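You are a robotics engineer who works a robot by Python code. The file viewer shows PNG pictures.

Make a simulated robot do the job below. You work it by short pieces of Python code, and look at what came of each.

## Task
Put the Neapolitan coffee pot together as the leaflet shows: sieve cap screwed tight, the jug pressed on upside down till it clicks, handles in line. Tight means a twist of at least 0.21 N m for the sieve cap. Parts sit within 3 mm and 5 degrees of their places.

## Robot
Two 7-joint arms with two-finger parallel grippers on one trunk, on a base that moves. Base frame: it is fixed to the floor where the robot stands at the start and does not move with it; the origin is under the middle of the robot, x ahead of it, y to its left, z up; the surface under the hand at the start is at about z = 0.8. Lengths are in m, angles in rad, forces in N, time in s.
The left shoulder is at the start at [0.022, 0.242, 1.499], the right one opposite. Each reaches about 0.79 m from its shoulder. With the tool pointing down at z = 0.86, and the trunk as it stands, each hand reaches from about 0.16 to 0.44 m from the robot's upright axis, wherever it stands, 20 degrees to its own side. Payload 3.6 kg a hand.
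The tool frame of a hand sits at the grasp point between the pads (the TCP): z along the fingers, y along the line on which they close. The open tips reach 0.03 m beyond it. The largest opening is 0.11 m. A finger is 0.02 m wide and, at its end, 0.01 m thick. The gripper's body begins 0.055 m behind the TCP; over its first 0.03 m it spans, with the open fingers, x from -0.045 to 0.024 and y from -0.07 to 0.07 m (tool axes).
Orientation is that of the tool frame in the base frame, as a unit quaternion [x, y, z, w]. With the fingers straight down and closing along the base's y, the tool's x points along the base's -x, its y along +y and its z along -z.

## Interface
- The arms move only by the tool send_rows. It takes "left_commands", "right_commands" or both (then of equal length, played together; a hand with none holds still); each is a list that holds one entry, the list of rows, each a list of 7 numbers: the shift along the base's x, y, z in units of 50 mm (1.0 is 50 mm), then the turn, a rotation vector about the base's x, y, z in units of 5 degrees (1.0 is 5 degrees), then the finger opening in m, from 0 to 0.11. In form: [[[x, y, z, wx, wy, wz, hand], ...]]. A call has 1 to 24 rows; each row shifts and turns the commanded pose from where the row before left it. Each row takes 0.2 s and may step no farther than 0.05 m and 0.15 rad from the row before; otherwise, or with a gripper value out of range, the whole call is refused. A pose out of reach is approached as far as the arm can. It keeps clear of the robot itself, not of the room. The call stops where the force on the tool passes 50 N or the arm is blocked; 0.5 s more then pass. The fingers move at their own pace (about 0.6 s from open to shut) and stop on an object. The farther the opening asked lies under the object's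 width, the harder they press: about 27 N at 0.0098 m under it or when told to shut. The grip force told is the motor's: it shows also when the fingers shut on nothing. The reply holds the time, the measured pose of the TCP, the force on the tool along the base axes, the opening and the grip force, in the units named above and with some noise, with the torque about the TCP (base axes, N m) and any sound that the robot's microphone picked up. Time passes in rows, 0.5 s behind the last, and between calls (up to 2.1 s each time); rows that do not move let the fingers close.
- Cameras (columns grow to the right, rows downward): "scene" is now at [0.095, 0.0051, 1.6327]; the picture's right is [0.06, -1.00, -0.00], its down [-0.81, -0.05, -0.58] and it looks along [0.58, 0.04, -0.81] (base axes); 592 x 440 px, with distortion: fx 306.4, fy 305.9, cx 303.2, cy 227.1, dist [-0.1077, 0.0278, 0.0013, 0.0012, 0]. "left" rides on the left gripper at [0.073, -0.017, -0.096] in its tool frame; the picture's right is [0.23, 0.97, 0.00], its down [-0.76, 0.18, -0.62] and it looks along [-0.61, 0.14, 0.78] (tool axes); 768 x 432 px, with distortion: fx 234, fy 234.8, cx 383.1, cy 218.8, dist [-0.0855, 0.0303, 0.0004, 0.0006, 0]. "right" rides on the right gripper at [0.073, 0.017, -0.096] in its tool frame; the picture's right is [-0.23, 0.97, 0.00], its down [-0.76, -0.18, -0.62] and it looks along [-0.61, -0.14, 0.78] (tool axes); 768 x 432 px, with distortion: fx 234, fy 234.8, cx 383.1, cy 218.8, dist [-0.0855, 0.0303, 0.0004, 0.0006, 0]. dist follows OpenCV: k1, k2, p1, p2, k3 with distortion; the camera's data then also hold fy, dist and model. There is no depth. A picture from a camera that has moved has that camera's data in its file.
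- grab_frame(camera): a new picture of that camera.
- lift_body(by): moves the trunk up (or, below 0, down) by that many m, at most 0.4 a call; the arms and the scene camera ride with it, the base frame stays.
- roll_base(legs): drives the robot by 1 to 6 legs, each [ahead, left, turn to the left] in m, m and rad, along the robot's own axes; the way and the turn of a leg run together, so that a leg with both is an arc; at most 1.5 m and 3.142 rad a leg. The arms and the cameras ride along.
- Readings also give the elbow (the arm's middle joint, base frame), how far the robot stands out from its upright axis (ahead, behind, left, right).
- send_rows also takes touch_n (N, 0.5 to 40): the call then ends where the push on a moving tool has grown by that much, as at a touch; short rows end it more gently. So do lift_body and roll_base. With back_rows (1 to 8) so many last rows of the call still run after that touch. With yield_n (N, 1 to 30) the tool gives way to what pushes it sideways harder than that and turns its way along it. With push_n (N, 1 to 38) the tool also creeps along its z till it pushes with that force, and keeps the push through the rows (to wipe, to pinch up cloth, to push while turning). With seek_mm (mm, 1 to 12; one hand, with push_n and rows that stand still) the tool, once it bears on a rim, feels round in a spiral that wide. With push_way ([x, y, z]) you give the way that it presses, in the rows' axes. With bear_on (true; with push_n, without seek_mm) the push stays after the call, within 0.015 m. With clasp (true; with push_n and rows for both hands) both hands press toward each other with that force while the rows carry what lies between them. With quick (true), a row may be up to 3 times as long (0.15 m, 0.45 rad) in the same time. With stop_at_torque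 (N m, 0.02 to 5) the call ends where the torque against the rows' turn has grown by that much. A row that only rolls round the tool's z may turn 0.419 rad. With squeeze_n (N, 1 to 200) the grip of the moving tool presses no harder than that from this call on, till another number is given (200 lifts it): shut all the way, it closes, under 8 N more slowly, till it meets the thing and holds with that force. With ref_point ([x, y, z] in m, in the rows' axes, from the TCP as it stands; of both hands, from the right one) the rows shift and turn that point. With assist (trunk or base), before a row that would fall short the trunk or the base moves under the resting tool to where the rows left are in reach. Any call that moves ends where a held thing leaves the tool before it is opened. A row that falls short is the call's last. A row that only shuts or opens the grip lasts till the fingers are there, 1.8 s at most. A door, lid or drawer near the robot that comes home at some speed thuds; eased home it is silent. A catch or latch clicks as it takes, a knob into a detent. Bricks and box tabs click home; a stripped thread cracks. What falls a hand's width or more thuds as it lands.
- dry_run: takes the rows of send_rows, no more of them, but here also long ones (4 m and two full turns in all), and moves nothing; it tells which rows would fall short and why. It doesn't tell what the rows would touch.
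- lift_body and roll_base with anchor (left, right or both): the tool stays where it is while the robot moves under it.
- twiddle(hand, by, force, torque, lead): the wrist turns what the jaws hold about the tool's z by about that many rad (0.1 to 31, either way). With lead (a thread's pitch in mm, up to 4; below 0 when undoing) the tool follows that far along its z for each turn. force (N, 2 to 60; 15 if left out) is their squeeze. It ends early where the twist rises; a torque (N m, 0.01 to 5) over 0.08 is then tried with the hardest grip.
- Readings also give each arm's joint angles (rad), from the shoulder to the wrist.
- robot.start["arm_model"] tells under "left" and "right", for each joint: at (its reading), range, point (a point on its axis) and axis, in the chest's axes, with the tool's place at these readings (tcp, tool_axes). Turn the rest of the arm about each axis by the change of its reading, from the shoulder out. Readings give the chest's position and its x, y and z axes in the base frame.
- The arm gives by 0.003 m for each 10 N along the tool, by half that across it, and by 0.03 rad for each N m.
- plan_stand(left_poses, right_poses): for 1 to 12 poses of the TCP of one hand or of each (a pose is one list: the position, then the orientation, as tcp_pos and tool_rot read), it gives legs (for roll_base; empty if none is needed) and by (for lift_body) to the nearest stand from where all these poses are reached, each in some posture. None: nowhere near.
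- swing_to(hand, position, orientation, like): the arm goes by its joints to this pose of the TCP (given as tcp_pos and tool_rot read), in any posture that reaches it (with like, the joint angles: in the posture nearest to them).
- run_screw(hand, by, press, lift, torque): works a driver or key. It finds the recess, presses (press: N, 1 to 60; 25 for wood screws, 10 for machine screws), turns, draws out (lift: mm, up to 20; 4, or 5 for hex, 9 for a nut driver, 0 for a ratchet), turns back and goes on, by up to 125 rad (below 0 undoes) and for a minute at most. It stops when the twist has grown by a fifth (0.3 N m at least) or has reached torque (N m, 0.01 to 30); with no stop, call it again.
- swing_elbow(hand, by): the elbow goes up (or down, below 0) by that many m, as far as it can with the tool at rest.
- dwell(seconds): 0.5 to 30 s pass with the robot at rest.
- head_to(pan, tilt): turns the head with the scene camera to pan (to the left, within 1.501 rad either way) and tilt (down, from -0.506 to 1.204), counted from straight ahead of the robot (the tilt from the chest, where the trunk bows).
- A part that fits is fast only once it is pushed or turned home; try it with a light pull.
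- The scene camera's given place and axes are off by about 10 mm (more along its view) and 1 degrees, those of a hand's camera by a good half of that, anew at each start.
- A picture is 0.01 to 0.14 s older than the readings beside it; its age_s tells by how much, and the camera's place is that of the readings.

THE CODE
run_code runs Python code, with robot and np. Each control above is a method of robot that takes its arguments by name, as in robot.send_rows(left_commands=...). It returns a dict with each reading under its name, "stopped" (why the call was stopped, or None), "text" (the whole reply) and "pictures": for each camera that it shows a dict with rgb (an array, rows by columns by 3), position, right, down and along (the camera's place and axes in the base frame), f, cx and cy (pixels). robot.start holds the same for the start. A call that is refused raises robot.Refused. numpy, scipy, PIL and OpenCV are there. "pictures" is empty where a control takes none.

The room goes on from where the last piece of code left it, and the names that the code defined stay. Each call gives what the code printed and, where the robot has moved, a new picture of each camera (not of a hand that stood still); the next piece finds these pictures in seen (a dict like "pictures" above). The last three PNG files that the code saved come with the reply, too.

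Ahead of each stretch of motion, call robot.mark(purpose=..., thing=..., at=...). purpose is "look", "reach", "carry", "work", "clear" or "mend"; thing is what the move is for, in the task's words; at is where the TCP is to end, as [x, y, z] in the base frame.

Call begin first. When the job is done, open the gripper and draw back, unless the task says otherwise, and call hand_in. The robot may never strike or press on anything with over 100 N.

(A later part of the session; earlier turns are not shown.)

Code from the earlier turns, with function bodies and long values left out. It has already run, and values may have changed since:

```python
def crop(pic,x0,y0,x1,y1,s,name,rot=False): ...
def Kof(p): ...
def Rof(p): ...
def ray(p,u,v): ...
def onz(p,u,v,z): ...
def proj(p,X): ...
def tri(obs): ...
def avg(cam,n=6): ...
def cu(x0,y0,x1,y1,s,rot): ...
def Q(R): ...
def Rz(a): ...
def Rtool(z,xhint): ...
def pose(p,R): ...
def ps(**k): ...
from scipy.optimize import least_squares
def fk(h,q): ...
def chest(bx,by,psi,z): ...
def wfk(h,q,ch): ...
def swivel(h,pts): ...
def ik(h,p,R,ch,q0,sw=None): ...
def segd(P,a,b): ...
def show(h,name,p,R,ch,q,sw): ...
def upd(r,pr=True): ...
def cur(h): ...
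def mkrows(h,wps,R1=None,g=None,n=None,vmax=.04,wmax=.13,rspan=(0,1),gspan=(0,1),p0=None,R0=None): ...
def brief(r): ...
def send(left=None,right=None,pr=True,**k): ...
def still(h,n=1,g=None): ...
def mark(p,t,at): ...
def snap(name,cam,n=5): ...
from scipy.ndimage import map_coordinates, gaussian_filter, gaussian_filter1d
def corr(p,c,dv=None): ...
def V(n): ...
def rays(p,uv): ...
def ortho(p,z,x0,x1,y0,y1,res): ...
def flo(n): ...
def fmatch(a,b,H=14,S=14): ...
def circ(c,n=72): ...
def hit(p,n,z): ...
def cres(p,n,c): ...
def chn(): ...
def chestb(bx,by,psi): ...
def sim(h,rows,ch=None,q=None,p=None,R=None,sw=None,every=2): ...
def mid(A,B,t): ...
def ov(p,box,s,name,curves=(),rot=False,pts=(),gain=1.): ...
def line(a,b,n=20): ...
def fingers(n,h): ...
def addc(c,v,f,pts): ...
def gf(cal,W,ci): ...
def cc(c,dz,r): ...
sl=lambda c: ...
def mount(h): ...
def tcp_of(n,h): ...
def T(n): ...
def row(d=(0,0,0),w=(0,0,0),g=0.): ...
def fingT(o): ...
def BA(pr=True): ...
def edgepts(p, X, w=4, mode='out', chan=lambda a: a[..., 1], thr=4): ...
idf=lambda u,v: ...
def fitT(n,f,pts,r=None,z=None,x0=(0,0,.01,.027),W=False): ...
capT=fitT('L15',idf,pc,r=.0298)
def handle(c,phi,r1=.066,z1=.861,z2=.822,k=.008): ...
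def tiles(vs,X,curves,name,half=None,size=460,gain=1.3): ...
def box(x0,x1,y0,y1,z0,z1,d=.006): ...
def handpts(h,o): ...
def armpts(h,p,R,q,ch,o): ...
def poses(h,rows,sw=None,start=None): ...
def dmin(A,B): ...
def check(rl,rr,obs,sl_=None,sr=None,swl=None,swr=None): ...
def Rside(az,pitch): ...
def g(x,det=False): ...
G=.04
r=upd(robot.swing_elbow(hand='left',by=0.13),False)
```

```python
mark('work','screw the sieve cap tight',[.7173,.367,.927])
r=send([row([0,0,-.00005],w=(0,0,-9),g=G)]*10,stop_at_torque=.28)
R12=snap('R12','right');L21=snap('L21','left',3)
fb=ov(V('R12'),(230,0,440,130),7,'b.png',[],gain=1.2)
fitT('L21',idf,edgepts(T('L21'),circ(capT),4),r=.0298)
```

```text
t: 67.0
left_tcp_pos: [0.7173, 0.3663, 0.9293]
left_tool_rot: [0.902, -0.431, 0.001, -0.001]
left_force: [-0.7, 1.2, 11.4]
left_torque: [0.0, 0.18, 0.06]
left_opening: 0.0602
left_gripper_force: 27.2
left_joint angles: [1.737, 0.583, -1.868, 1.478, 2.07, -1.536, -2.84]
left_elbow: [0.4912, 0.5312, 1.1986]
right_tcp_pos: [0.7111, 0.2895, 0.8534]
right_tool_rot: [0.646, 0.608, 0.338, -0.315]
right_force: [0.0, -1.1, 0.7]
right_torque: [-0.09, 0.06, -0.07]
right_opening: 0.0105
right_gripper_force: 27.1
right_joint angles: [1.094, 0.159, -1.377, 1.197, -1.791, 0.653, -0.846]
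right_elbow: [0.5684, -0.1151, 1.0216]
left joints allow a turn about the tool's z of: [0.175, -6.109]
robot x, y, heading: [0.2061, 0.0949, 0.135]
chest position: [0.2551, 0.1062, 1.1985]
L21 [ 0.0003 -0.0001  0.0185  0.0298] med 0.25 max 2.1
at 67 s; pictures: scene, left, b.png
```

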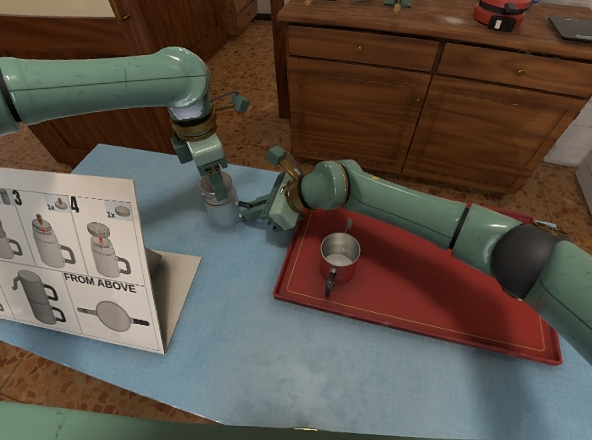

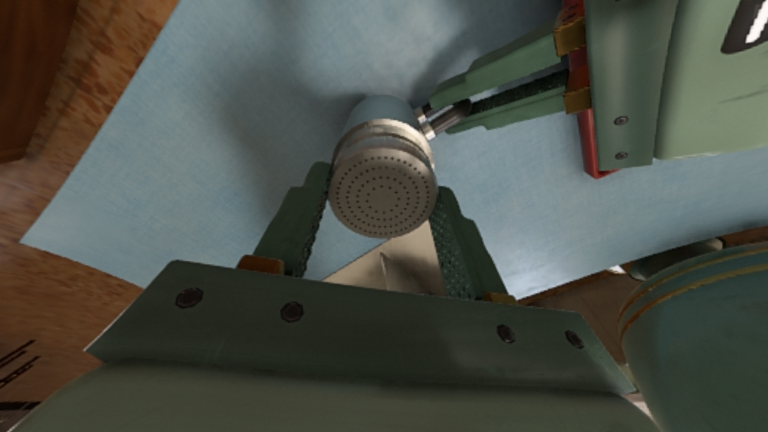

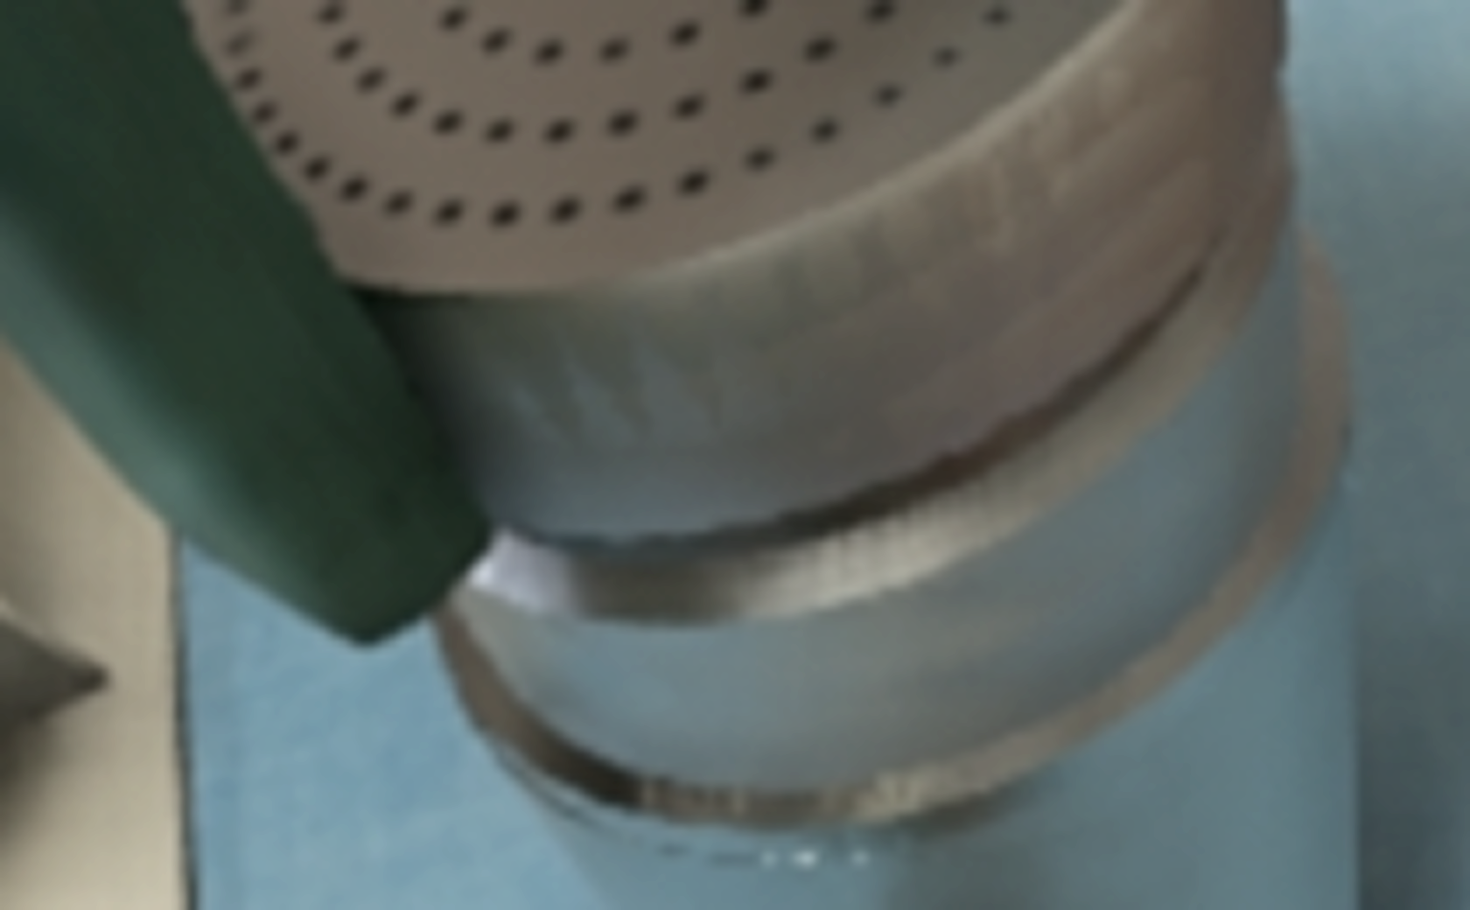

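```python
r=send([row([0,0,.0035],g=.074),row([0,0,.001],w=(0,0,10),g=.074)]+[row(w=(0,0,23.5),g=.074)]*11+[row(w=(0,0,7.5),g=.074)])
L22=snap('L22','left',3)
pc=edgepts(T('L22'),circ(capT),5);cT=fitT('L22',idf,pc,r=.0298)
fa=ov(T('L22'),(290,110,480,250),7,'b.png',[circ(cT),fingT(r['left_opening'])],pts=pc)
```

```text
t: 70.1
left_tcp_pos: [0.7161, 0.3662, 0.9281]
left_tool_rot: [-0.384, 0.923, 0.0, -0.001]
left_force: [-0.1, 0.0, 0.0]
left_torque: [0.01, 0.0, 0.04]
left_opening: 0.0742
left_gripper_force: 0.0
left_joint angles: [1.944, 0.487, -2.22, 1.478, 2.215, -1.262, 1.843]
left_elbow: [0.4993, 0.5139, 1.2482]
right_tcp_pos: [0.7117, 0.2897, 0.8535]
right_tool_rot: [0.645, 0.609, 0.337, -0.315]
right_force: [0.4, -0.5, 1.3]
right_torque: [-0.07, 0.01, -0.02]
right_opening: 0.0105
right_gripper_force: 27.0
right_joint angles: [1.093, 0.157, -1.377, 1.194, -1.785, 0.653, -0.855]
right_elbow: [0.5646, -0.1107, 1.0214]
left joints allow a turn about the tool's z of: [5.061, -1.396]
robot x, y, heading: [0.2061, 0.0949, 0.135]
chest position: [0.2543, 0.1056, 1.2013]
L22 [-0.0024 -0.0003  0.0239  0.0298] med 1.21 max 7.8
at 70 s; pictures: scene, left, b.png
```

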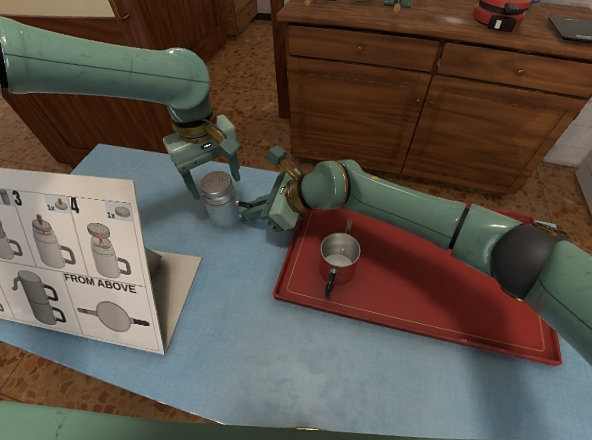

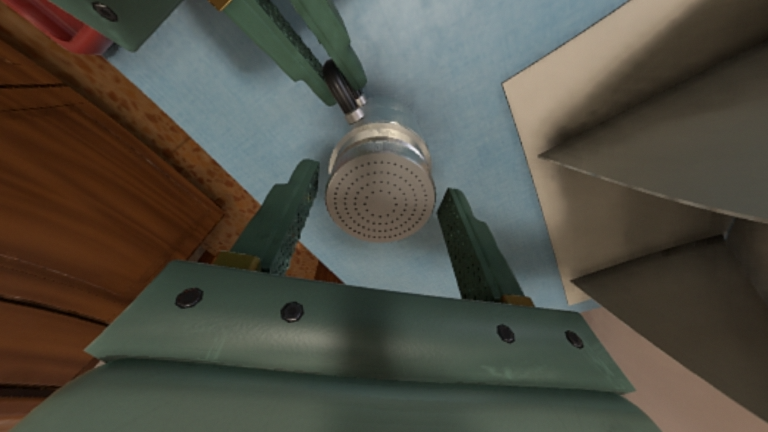

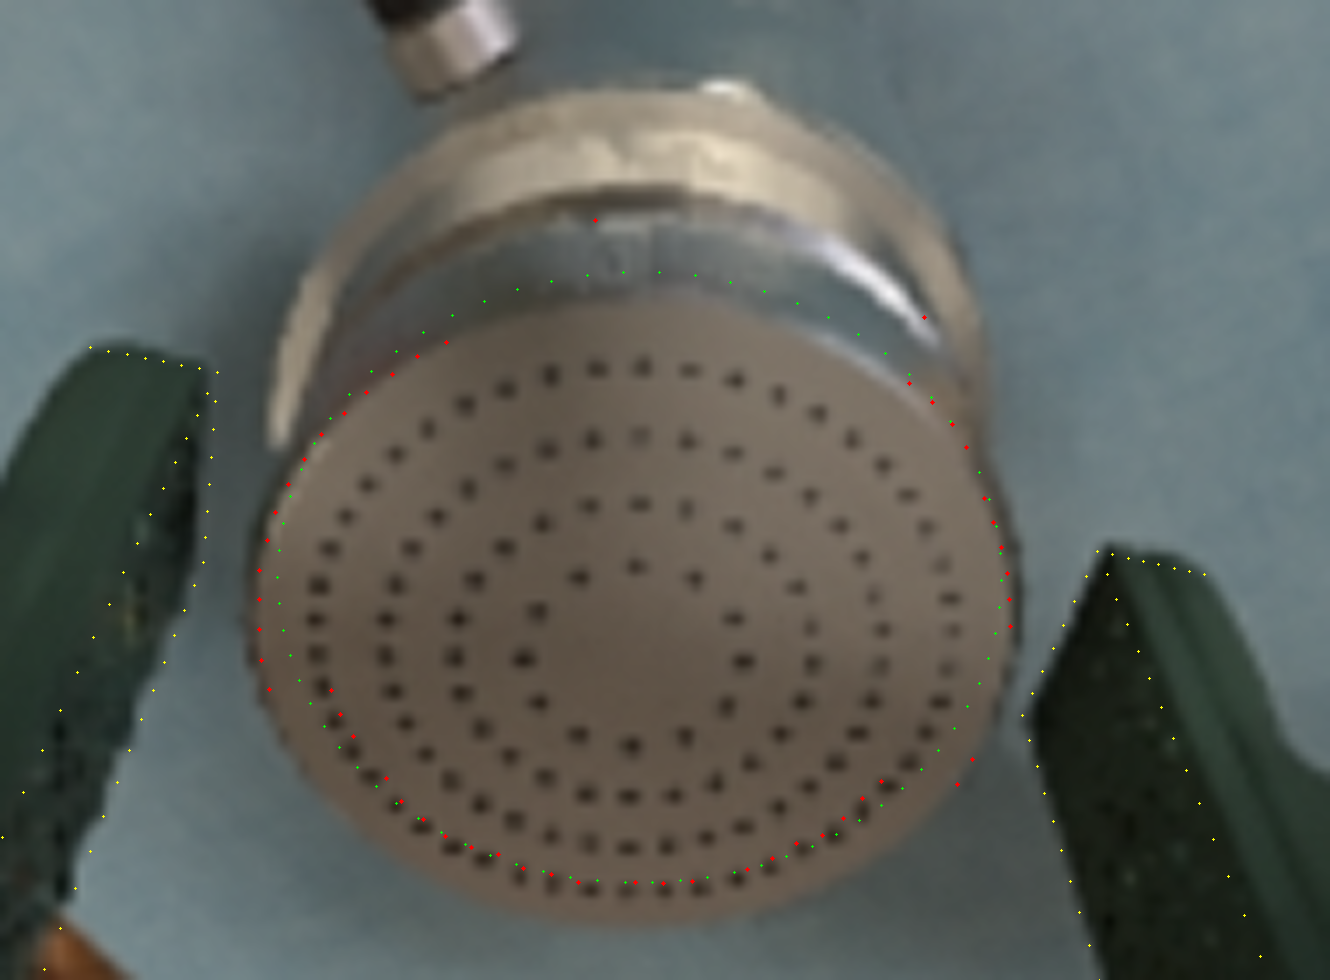

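```python
f14=cu(290,110,480,250,7,False)
o14=fitT('L14',f14,[(666,327),(665,849),(354,619),(976,617),(458,394),(873,391),(450,788),(881,786)],z=.0204)
cT=fitT('L22',f14,[(643,367),(626,890),(316,619),(950,598),(428,428),(853,439),(424,826),(833,834)],r=o14[3])
```

```text
L14 [0.     0.0013 0.0204 0.0251] med 0.18 max 0.8
L22 [-0.002  -0.0008  0.0172  0.0251] med 0.07 max 0.2
at 70 s; pictures: none, as the robot has not moved
```

```python
p0,R=cur('left')
r=send([row(R@[-.0018,-.0008,-.0045],g=.07),row(g=G),row(g=G)],pr=False);print(r['left_tcp_pos'],r['left_force'],r['left_torque'],r['left_opening'])
r=send([row(w=(0,0,-5),g=G)]+[row(w=(0,0,-9),g=G)]*19,push_n=14,stop_at_torque=.28)
R13=snap('R13','right');L23=snap('L23','left',3)
fb=ov(V('R13'),(230,0,440,130),7,'b.png',[],gain=1.2)
fa=ov(T('L23'),(290,110,480,250),7,'a.png',[circ([0,0,.0204,.0251])])
```

```text
[0.7176, 0.368, 0.9319] [-0.1, -0.8, 0.2] [-0.01, 0.03, 0.0] 0.0609
t: 75.4
left_tcp_pos: [0.7194, 0.3661, 0.9245]
left_tool_rot: [0.909, 0.416, 0.002, -0.001]
left_force: [-1.6, 0.8, 11.4]
left_torque: [0.01, 0.02, 0.06]
left_opening: 0.0602
left_gripper_force: 26.6
left_joint angles: [1.599, 0.595, -1.67, 1.466, 2.002, -1.681, -1.033]
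left_elbow: [0.4867, 0.5343, 1.1661]
right_tcp_pos: [0.7113, 0.2896, 0.8535]
right_tool_rot: [0.646, 0.607, 0.338, -0.315]
right_force: [0.6, -0.3, 0.2]
right_torque: [-0.03, 0.11, -0.09]
right_opening: 0.0105
right_gripper_force: 26.8
right_joint angles: [1.091, 0.157, -1.375, 1.192, -1.785, 0.653, -0.853]
right_elbow: [0.5646, -0.1107, 1.0214]
left joints allow a turn about the tool's z of: [2.094, -4.363]
robot x, y, heading: [0.206, 0.0949, 0.135]
chest position: [0.2543, 0.1053, 1.1999]
at 75 s; pictures: scene, left, b.png, a.png
```

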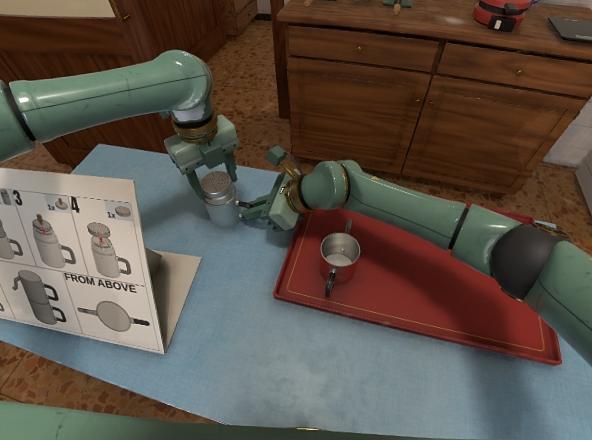

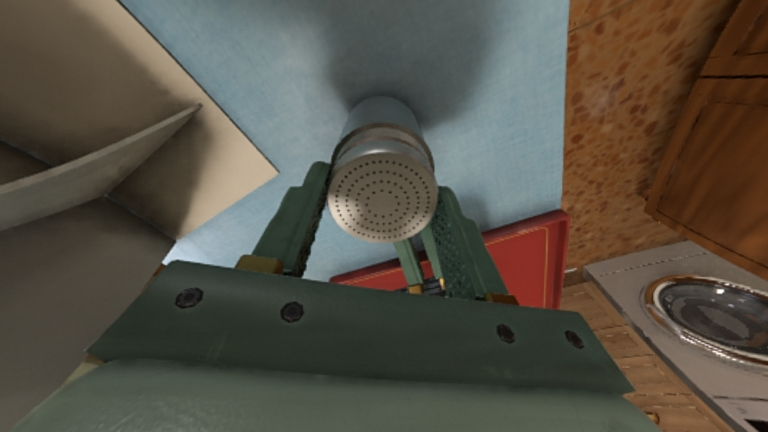

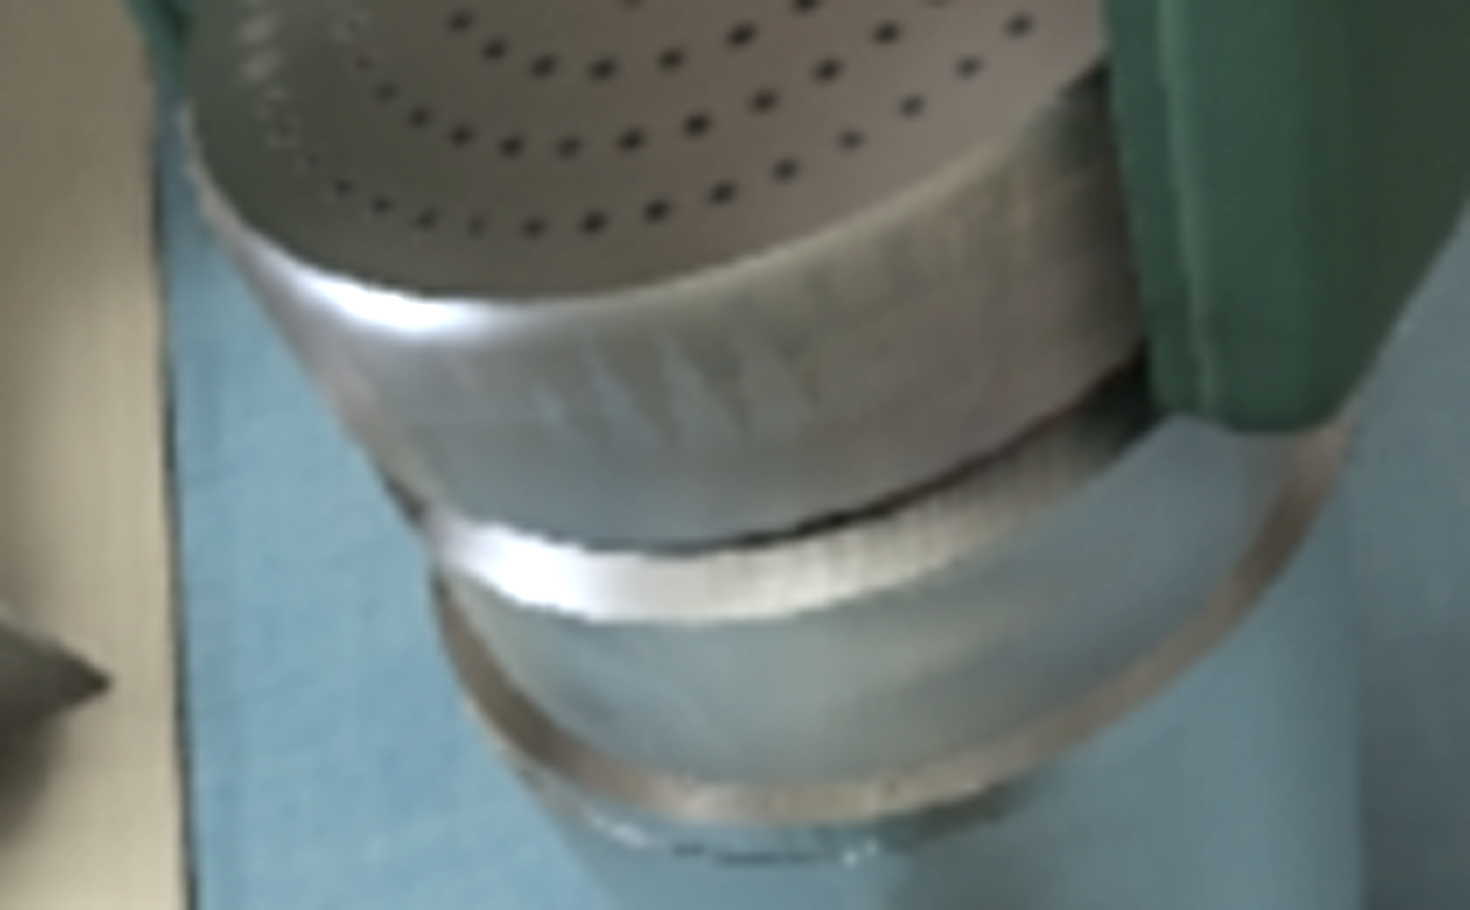

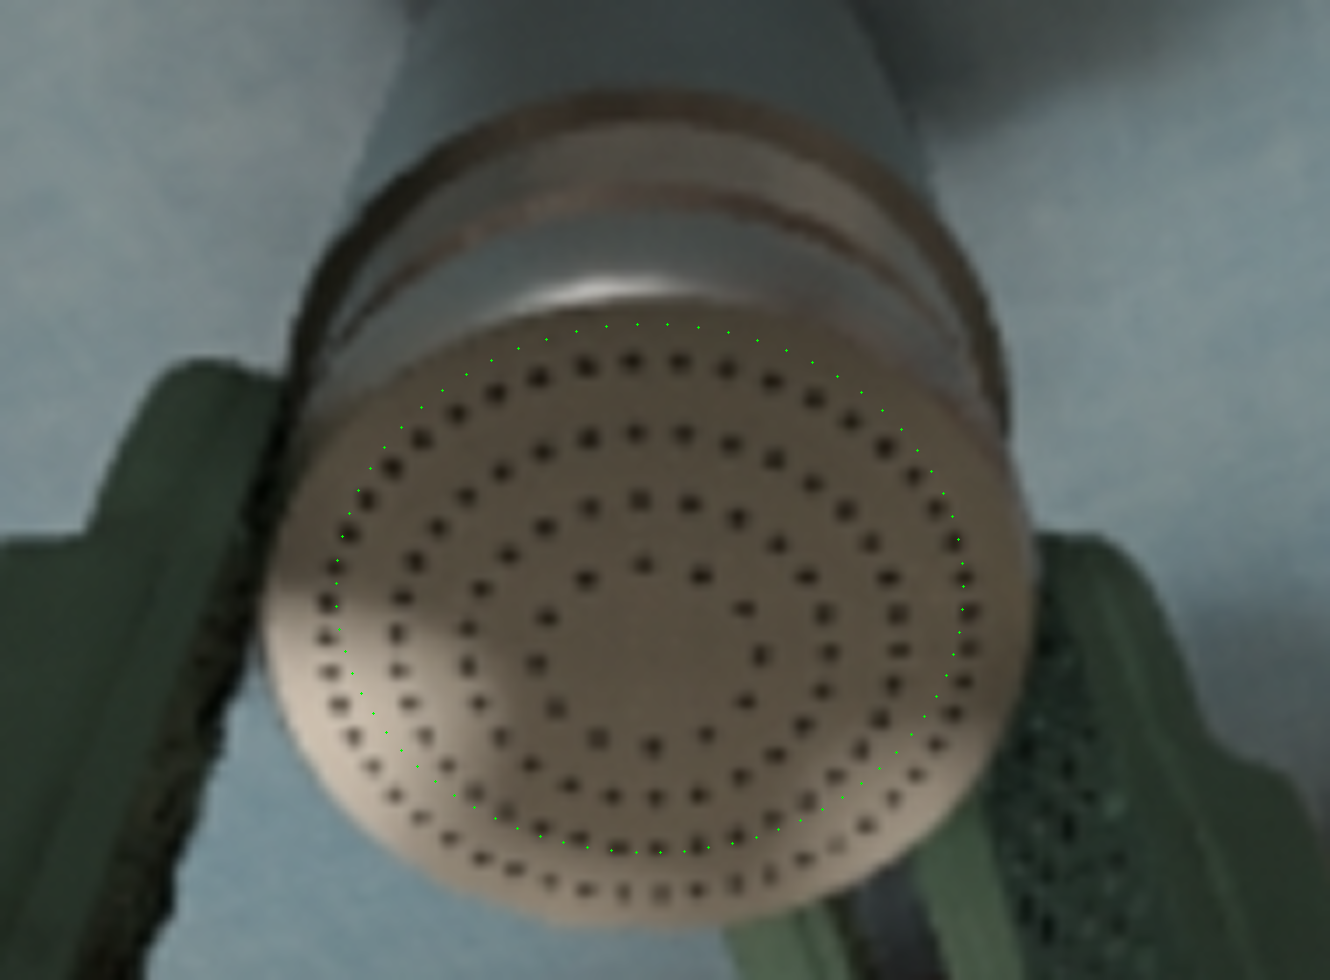

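```python
cT=fitT('L23',f14,[(631,361),(659,893),(325,637),(969,612),(421,439),(884,446),(420,816),(866,825)],r=o14[3])
r=send([row([0,0,.005],g=G),row([0,0,.0035],g=G)]+still('left',2,G))
R14=snap('R14','right')
fb=ov(V('R14'),(230,0,440,140),7,'b.png',[],gain=1.2)
```

```text
L23 [-0.0007  0.      0.0158  0.0251] med 0.08 max 0.2
t: 76.3
left_tcp_pos: [0.7179, 0.3685, 0.9268]
left_tool_rot: [0.91, 0.415, 0.001, -0.001]
left_force: [0.8, -1.2, 0.0]
left_mean force: [0.17, -1.69, -0.05]
left_torque: [-0.05, 0.0, 0.0]
left_opening: 0.0601
left_gripper_force: 26.8
left_joint angles: [1.604, 0.602, -1.67, 1.473, 2.011, -1.686, -1.033]
left_elbow: [0.4873, 0.5385, 1.1657]
right_tcp_pos: [0.7117, 0.2902, 0.8538]
right_tool_rot: [0.644, 0.611, 0.337, -0.315]
right_force: [-0.5, 1.3, 0.2]
right_mean force: [-0.47, 1.23, -0.4]
right_torque: [-0.08, 0.01, 0.0]
right_opening: 0.0105
right_gripper_force: 27.5
right_joint angles: [1.093, 0.157, -1.377, 1.192, -1.785, 0.654, -0.857]
right_elbow: [0.5646, -0.1107, 1.0214]
left joints allow a turn about the tool's z of: [2.094, -4.363]
robot x, y, heading: [0.2061, 0.0949, 0.135]
chest position: [0.255, 0.1057, 1.1997]
at 76 s; pictures: scene, b.png
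```

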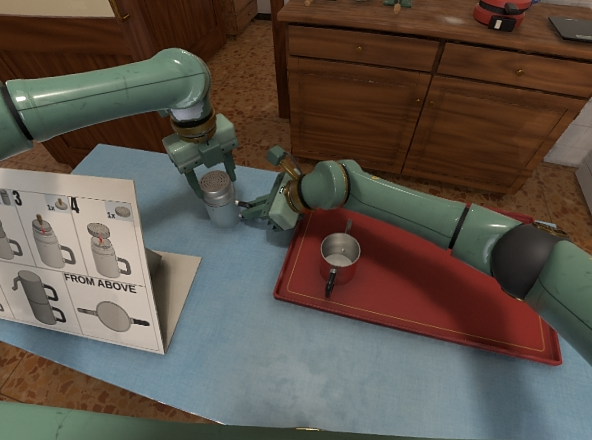

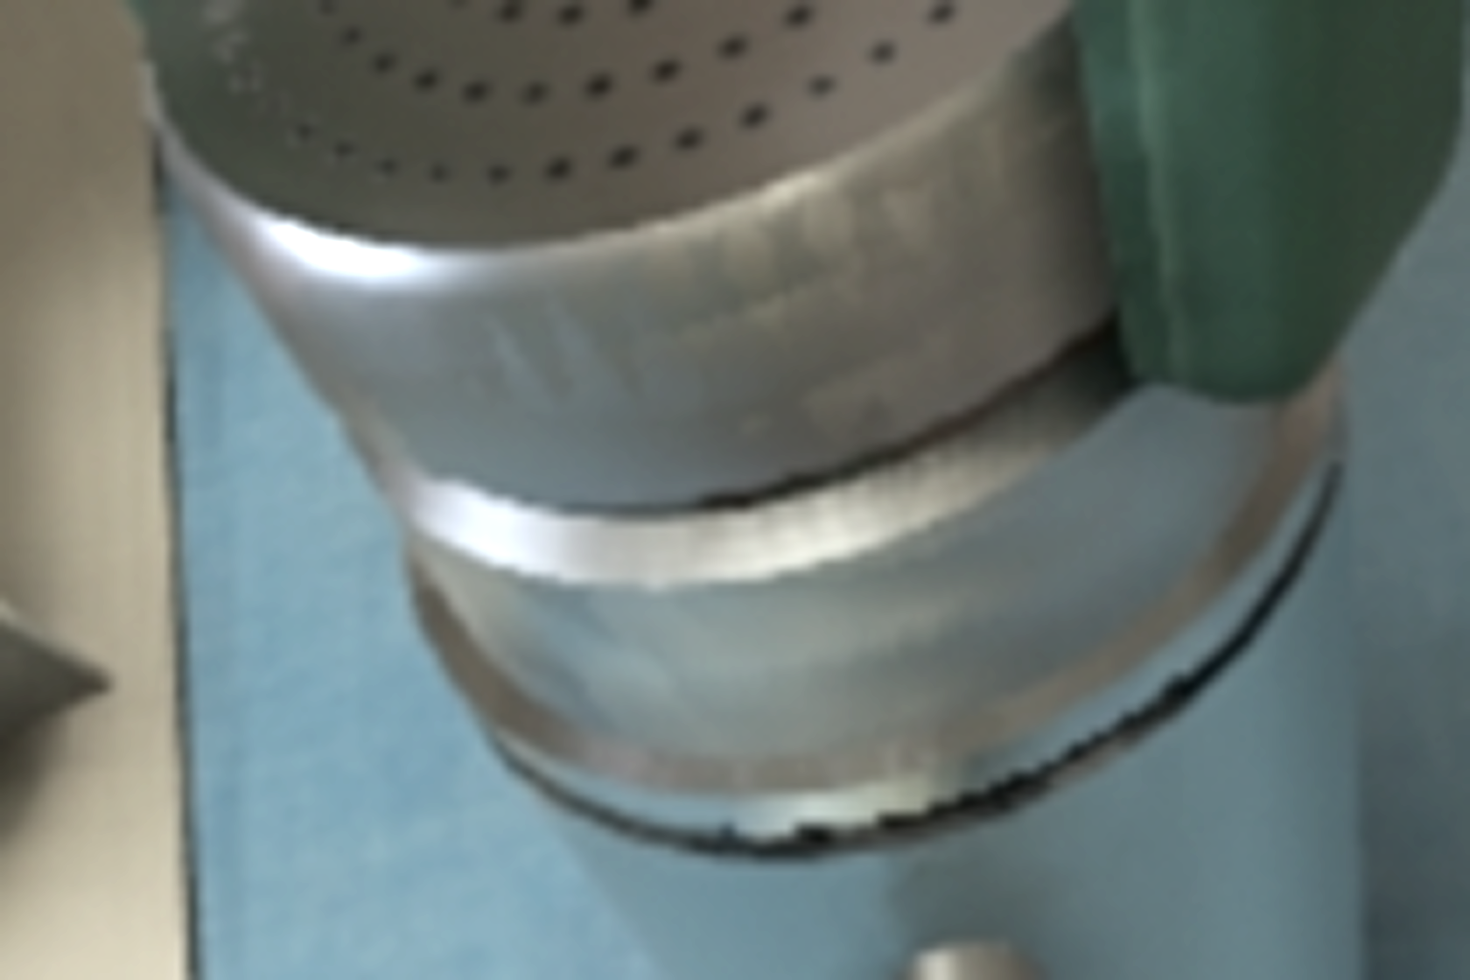

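```python
r=send([row([0,-.001,-.003],g=G),row(g=.074),row([0,0,.004],w=(0,0,11.5),g=.074),row([0,0,.003],w=(0,0,23.5),g=.074)]+[row(w=(0,0,23.5),g=.074)]*6,pr=False);print(r['left_tcp_pos'],r['left_elbow'],r['stopped'])
if r['left_elbow'][2]<1.24:
    r=upd(robot.swing_elbow(hand='left',by=1.265-r['left_elbow'][2]),False)
brief(r)
L24=snap('L24','left',3);R15=snap('R15','right',3)
from scipy.ndimage import minimum_filter
RINGS=None
def holes(n,c0):
    p=T(n);g=p['rgb'].astype(float).mean(2);d=np.log(gaussian_filter(g,.9)+5)-np.log(gaussian_filter(g,2.5)+5)
    m=(d==minimum_filter(d,4))&(d<-.06);vv,uu=np.nonzero(m[2:-2,2:-2]);vv+=2;uu+=2
    du=(d[vv,uu-1]-d[vv,uu+1])/(2*(d[vv,uu-1]-2*d[vv,uu]+d[vv,uu+1])+1e-9);dv=(d[vv-1,uu]-d[vv+1,uu])/(2*(d[vv-1,uu]-2*d[vv,uu]+d[vv+1,uu])+1e-9)
    N=rays(p,np.c_[uu+du,vv+dv]);X,t=hit(p,N,c0[2]);return p,N[(np.linalg.norm(X[:,:2]-c0[:2],axis=1)<.029)&(t>0)]
p_,N_=holes('L14',o14);rr_=np.sort(np.linalg.norm(hit(p_,N_,o14[2])[0][:,:2]-o14[:2],axis=1));RINGS=np.array([np.median(rr_[np.abs(rr_-a)<.0015]) for a in(.009,.0145,.02,.025)]);print(RINGS)
def capfit(n):
    p,N=holes(n,np.array([0,0,.02]));best=None
    f=lambda c:np.min(np.abs(np.linalg.norm(hit(p,N,c[2])[0][:,:2]-c[:2],axis=1)[:,None]-RINGS),1)*1000
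    for x in(-.003,0,.003):
        for y in(-.002,.002):
            for z in(.017,.022):
                s=least_squares(f,[x,y,z],x_scale=.001,loss='cauchy',f_scale=.2)
                if best is None or s.cost<best.cost:best=s
    c=best.x;X=hit(p,N,c[2])[0][:,:2]-c[:2];k=np.abs(np.linalg.norm(X,axis=1)-RINGS[0])<.001
    print(n,'cap',c,'med',np.median(best.fun).round(2),'n',len(N),'phase',np.degrees(np.angle(np.exp(12j*np.arctan2(X[k,1],X[k,0])).sum())/12).round(1));return c
for n in['L22','L23','L24']:cT=capfit(n)
fb=ov(V('R15'),(230,0,440,140),6,'b.png',[],gain=1.2)
```

```text
Traceback (most recent call last):
  File "code52", line 2, in <module>
    r=send([row([0,-.001,-.003],g=G),row(g=.074),row([0,0,.004],w=(0,0,11.5),g=.074),row([0,0,.003],w=(0,0,23.5),g=.074)]+[row(w=(0,0,23.5),g=.074)]*6,pr=False);print(r['left_tcp_pos'],r['left_elbow'],r['stopped'])
  File "code7", line 40, in send
    r=upd(robot.send_rows(**a,**k),False)
          ~~~~~~~~~~~~~~~^^^^^^^^^
Refused: row 3 steps farther than a row can; nothing moved
at 76 s; pictures: scene
```

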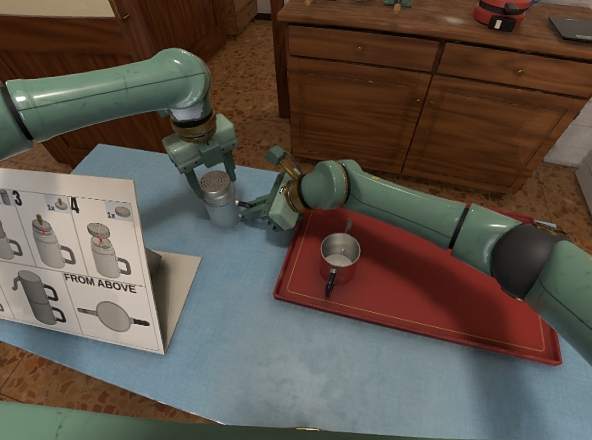

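```python
r=send([row([0,-.001,-.003],g=G),row(g=.074),row([0,0,.007],w=(0,0,8),g=.074)]+[row(w=(0,0,23.5),g=.074)]*7,pr=False);print(r['left_tcp_pos'],r['left_elbow'],r['stopped'])
if r['left_elbow'][2]<1.24:
    r=upd(robot.swing_elbow(hand='left',by=1.265-r['left_elbow'][2]),False)
brief(r)
L24=snap('L24','left',3);R15=snap('R15','right',3)
from scipy.ndimage import minimum_filter
RINGS=None
def holes(n,c0):
    p=T(n);g=p['rgb'].astype(float).mean(2);d=np.log(gaussian_filter(g,.9)+5)-np.log(gaussian_filter(g,2.5)+5)
    m=(d==minimum_filter(d,4))&(d<-.06);vv,uu=np.nonzero(m[2:-2,2:-2]);vv=vv+2;uu=uu+2
    du=(d[vv,uu-1]-d[vv,uu+1])/(2*(d[vv,uu-1]-2*d[vv,uu]+d[vv,uu+1])+1e-9);dv=(d[vv-1,uu]-d[vv+1,uu])/(2*(d[vv-1,uu]-2*d[vv,uu]+d[vv+1,uu])+1e-9)
    N=rays(p,np.c_[uu+du,vv+dv]);X,t=hit(p,N,c0[2]);return p,N[(np.linalg.norm(X[:,:2]-c0[:2],axis=1)<.029)&(t>0)]
p_,N_=holes('L14',o14);rr_=np.sort(np.linalg.norm(hit(p_,N_,o14[2])[0][:,:2]-o14[:2],axis=1));RINGS=np.array([np.median(rr_[np.abs(rr_-a)<.0015]) for a in(.009,.0145,.02,.025)]);print(RINGS)
def capfit(n):
    p,N=holes(n,np.array([0,0,.02]));best=None
    f=lambda c:np.min(np.abs(np.linalg.norm(hit(p,N,c[2])[0][:,:2]-c[:2],axis=1)[:,None]-RINGS),1)*1000
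    for x in(-.003,0,.003):
        for y in(-.002,.002):
            for z in(.017,.022):
                s=least_squares(f,[x,y,z],x_scale=.001,loss='cauchy',f_scale=.2)
                if best is None or s.cost<best.cost:best=s
    c=best.x;X=hit(p,N,c[2])[0][:,:2]-c[:2];k=np.abs(np.linalg.norm(X,axis=1)-RINGS[0])<.001
    print(n,'cap',c,'med',np.median(best.fun).round(2),'n',len(N),'phase',np.degrees(np.angle(np.exp(12j*np.arctan2(X[k,1],X[k,0])).sum())/12).round(1));return c
for n in['L22','L23','L24']:cT=capfit(n)
fb=ov(V('R15'),(230,0,440,140),6,'b.png',[],gain=1.2)
```

```text
[0.7184, 0.3664, 0.9313] [0.5008, 0.5193, 1.2352] None
t: 79.8
left_tcp_pos: [0.7185, 0.3663, 0.9312]
left_tool_rot: [-0.353, 0.936, -0.001, -0.001]
left_force: [-0.6, 0.3, 0.3]
left_torque: [0.0, 0.0, 0.02]
left_opening: 0.0741
left_gripper_force: 0.1
left_joint angles: [2.021, 0.436, -2.339, 1.475, 2.3, -1.175, 1.709]
left_elbow: [0.5042, 0.4997, 1.2654]
right_tcp_pos: [0.7117, 0.2895, 0.8536]
right_tool_rot: [0.645, 0.609, 0.338, -0.315]
right_force: [-0.3, -1.6, 0.9]
right_torque: [-0.02, 0.02, 0.03]
right_opening: 0.0105
right_gripper_force: 26.7
right_joint angles: [1.094, 0.159, -1.377, 1.197, -1.787, 0.653, -0.852]
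right_elbow: [0.5698, -0.1156, 1.0215]
robot x, y, heading: [0.206, 0.0949, 0.135]
chest position: [0.2547, 0.1053, 1.1989]
[0.0087 0.0142 0.0196 0.025 ]
L22 cap [-0.0016 -0.0009  0.0165] med 0.06 n 119 phase -11.3
L23 cap [-0.0005 -0.      0.0154] med 0.05 n 115 phase 14.6
L24 cap [-0.0009  0.0013  0.0221] med 0.05 n 121 phase 6.2
at 80 s; pictures: scene, left, b.png
```

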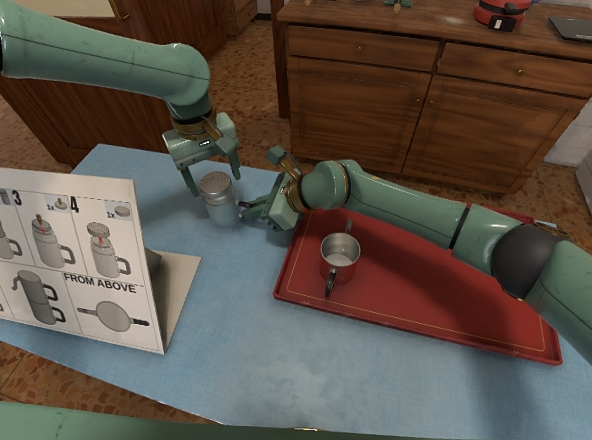

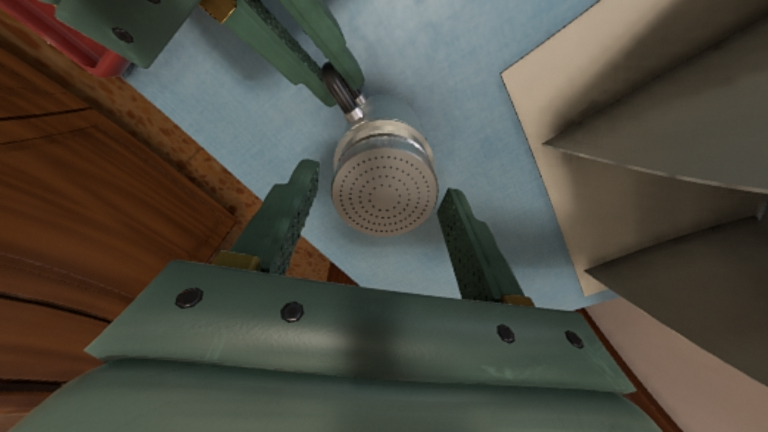

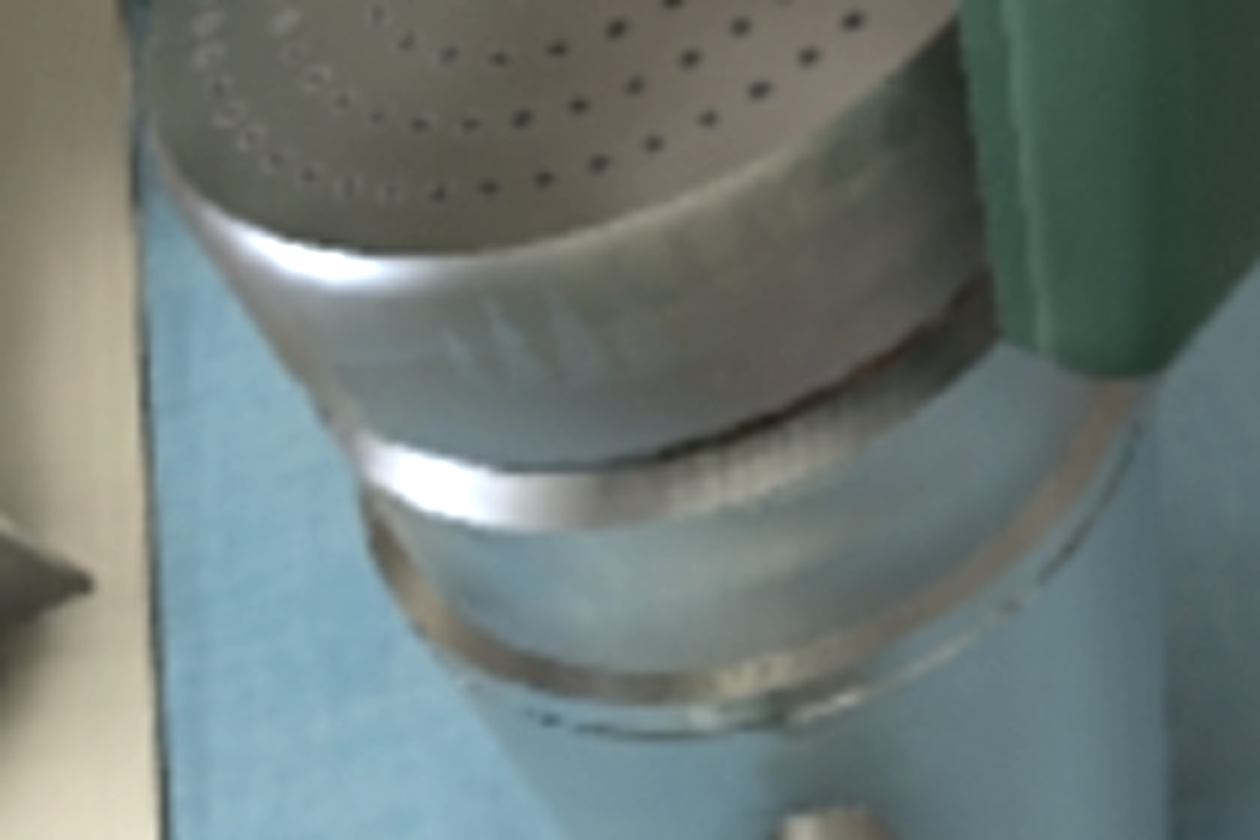

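```python
p0,R=cur('left')
r=send([row(R@[-.0007,.0008,0],g=G),row(g=G)],pr=False);print(r['left_tcp_pos'],r['left_force'],r['left_torque'],r['left_opening'])
r=send([row([-.0005,.0003,0],w=(0,0,-5),g=G)]+[row(w=(0,0,-10),g=G)]*18,push_n=9,stop_at_torque=.12)
R16=snap('R16','right');L25=snap('L25','left',3);capfit('L25')
fb=ov(V('R16'),(230,0,440,130),7,'b.png',[],gain=1.2)
```

```text
[0.7172, 0.3666, 0.9315] [-1.0, -0.7, 1.0] [-0.03, 0.01, -0.02] 0.0607
t: 84.6
left_tcp_pos: [0.7179, 0.3682, 0.9303]
left_tool_rot: [0.949, 0.314, 0.0, 0.001]
left_force: [1.2, -1.1, 7.5]
left_torque: [-0.06, -0.01, 0.04]
left_opening: 0.0603
left_gripper_force: 26.4
left_joint angles: [1.641, 0.599, -1.712, 1.473, 2.033, -1.658, -1.262]
left_elbow: [0.4889, 0.5368, 1.1733]
right_tcp_pos: [0.7114, 0.2896, 0.8537]
right_tool_rot: [0.646, 0.609, 0.337, -0.315]
right_force: [0.1, 0.6, 0.5]
right_torque: [-0.06, 0.05, -0.1]
right_opening: 0.0105
right_gripper_force: 26.5
right_joint angles: [1.094, 0.159, -1.377, 1.197, -1.791, 0.653, -0.846]
right_elbow: [0.566, -0.1162, 1.0238]
left joints allow a turn about the tool's z of: [1.745, -4.538]
robot x, y, heading: [0.206, 0.0949, 0.135]
chest position: [0.2542, 0.1051, 1.1991]
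L25 cap [-0.0011 -0.      0.0224] med 0.05 n 123 phase 6.8
at 85 s; pictures: scene, left, b.png
```

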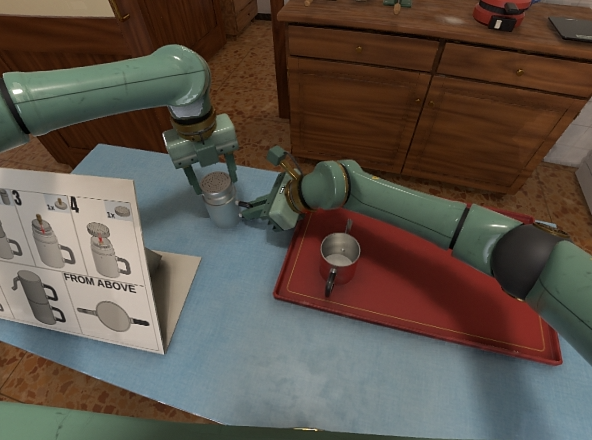

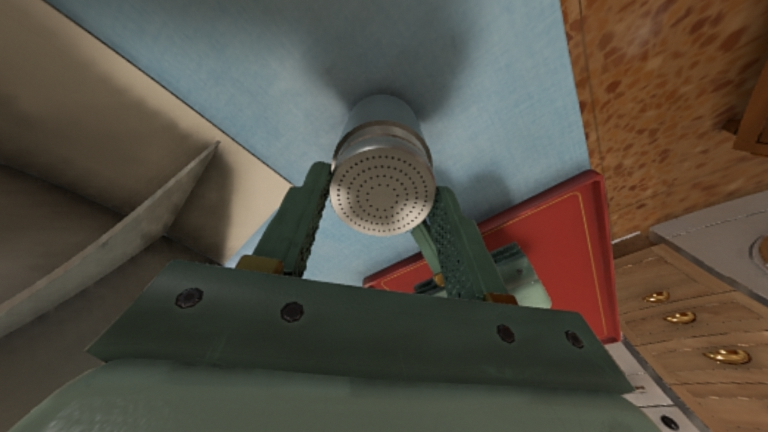

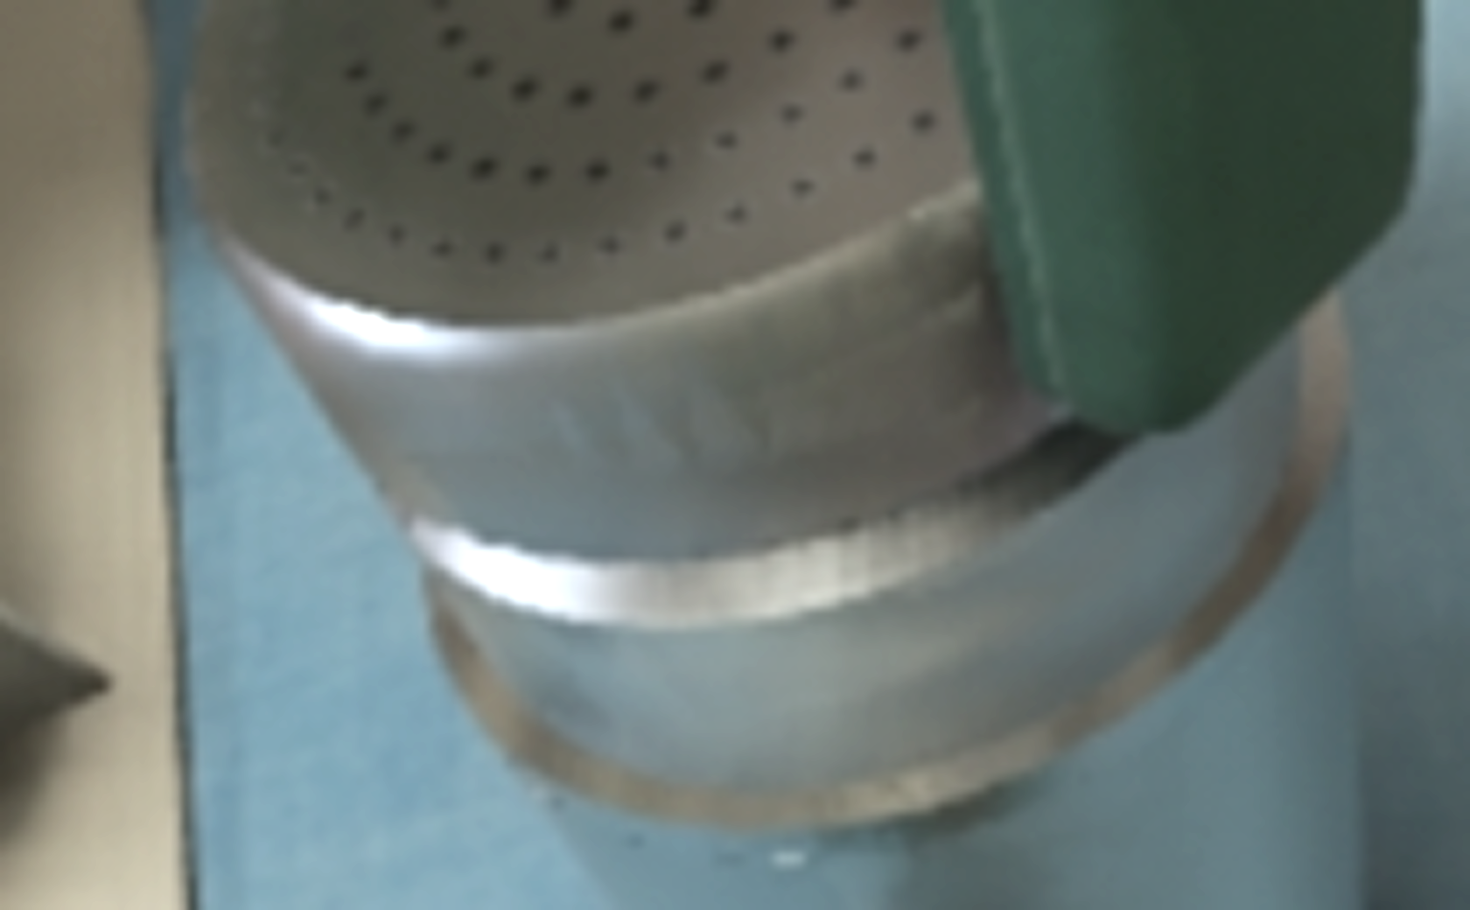

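```python
r=send([row([0,0,.0035],g=.074),row([0,0,0],w=(0,0,20.5),g=.074)]+[row(w=(0,0,23.5),g=.074)]*7,pr=False);print(r['left_tcp_pos'],r['left_elbow'],r['stopped'])
L26=snap('L26','left',3);cT=capfit('L26')
assert r['left_elbow'][2]>1.225 and np.abs(cT[:2]).max()<.004
p0,R=cur('left')
r=send([row(R@[cT[0]+.0007,cT[1],cT[2]-.0222],g=G),row(g=G)],pr=False);print(r['left_tcp_pos'],r['left_force'],r['left_torque'],r['left_opening'])
r=send([row([-.0005,.0003,0],w=(0,0,-5),g=G)]+[row(w=(0,0,-9),g=G)]*16,push_n=12,stop_at_torque=.12)
R17=snap('R17','right');L27=snap('L27','left',3);capfit('L27')
fb=ov(V('R17'),(230,0,440,130),7,'b.png',[],gain=1.2)
```

```text
[0.7178, 0.3683, 0.93] [0.4995, 0.5143, 1.2437] None
L26 cap [-0.0002 -0.0001  0.0219] med 0.06 n 120 phase 11.2
[0.717, 0.366, 0.93] [-0.1, 0.4, 0.2] [0.02, 0.0, -0.02] 0.0599
t: 91.4
left_tcp_pos: [0.7181, 0.3653, 0.9281]
left_tool_rot: [0.805, 0.593, -0.001, 0.001]
left_force: [-1.3, 0.5, 12.4]
left_torque: [0.06, -0.07, 0.03]
left_opening: 0.0599
left_gripper_force: 27.5
left_joint angles: [1.635, 0.595, -1.71, 1.471, 2.03, -1.658, -0.63]
left_elbow: [0.4891, 0.5352, 1.1709]
right_tcp_pos: [0.7113, 0.2895, 0.8535]
right_tool_rot: [0.646, 0.607, 0.338, -0.316]
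right_force: [0.6, -0.3, -0.3]
right_torque: [-0.02, 0.07, -0.12]
right_opening: 0.0105
right_gripper_force: 26.7
right_joint angles: [1.093, 0.159, -1.375, 1.194, -1.785, 0.653, -0.852]
right_elbow: [0.5687, -0.116, 1.0242]
left joints allow a turn about the tool's z of: [2.443, -4.014]
robot x, y, heading: [0.206, 0.0949, 0.135]
chest position: [0.2541, 0.1062, 1.1999]
L27 cap [-0.0006 -0.      0.0216] med 0.04 n 122 phase 11.7
at 91 s; pictures: scene, left, b.png
```

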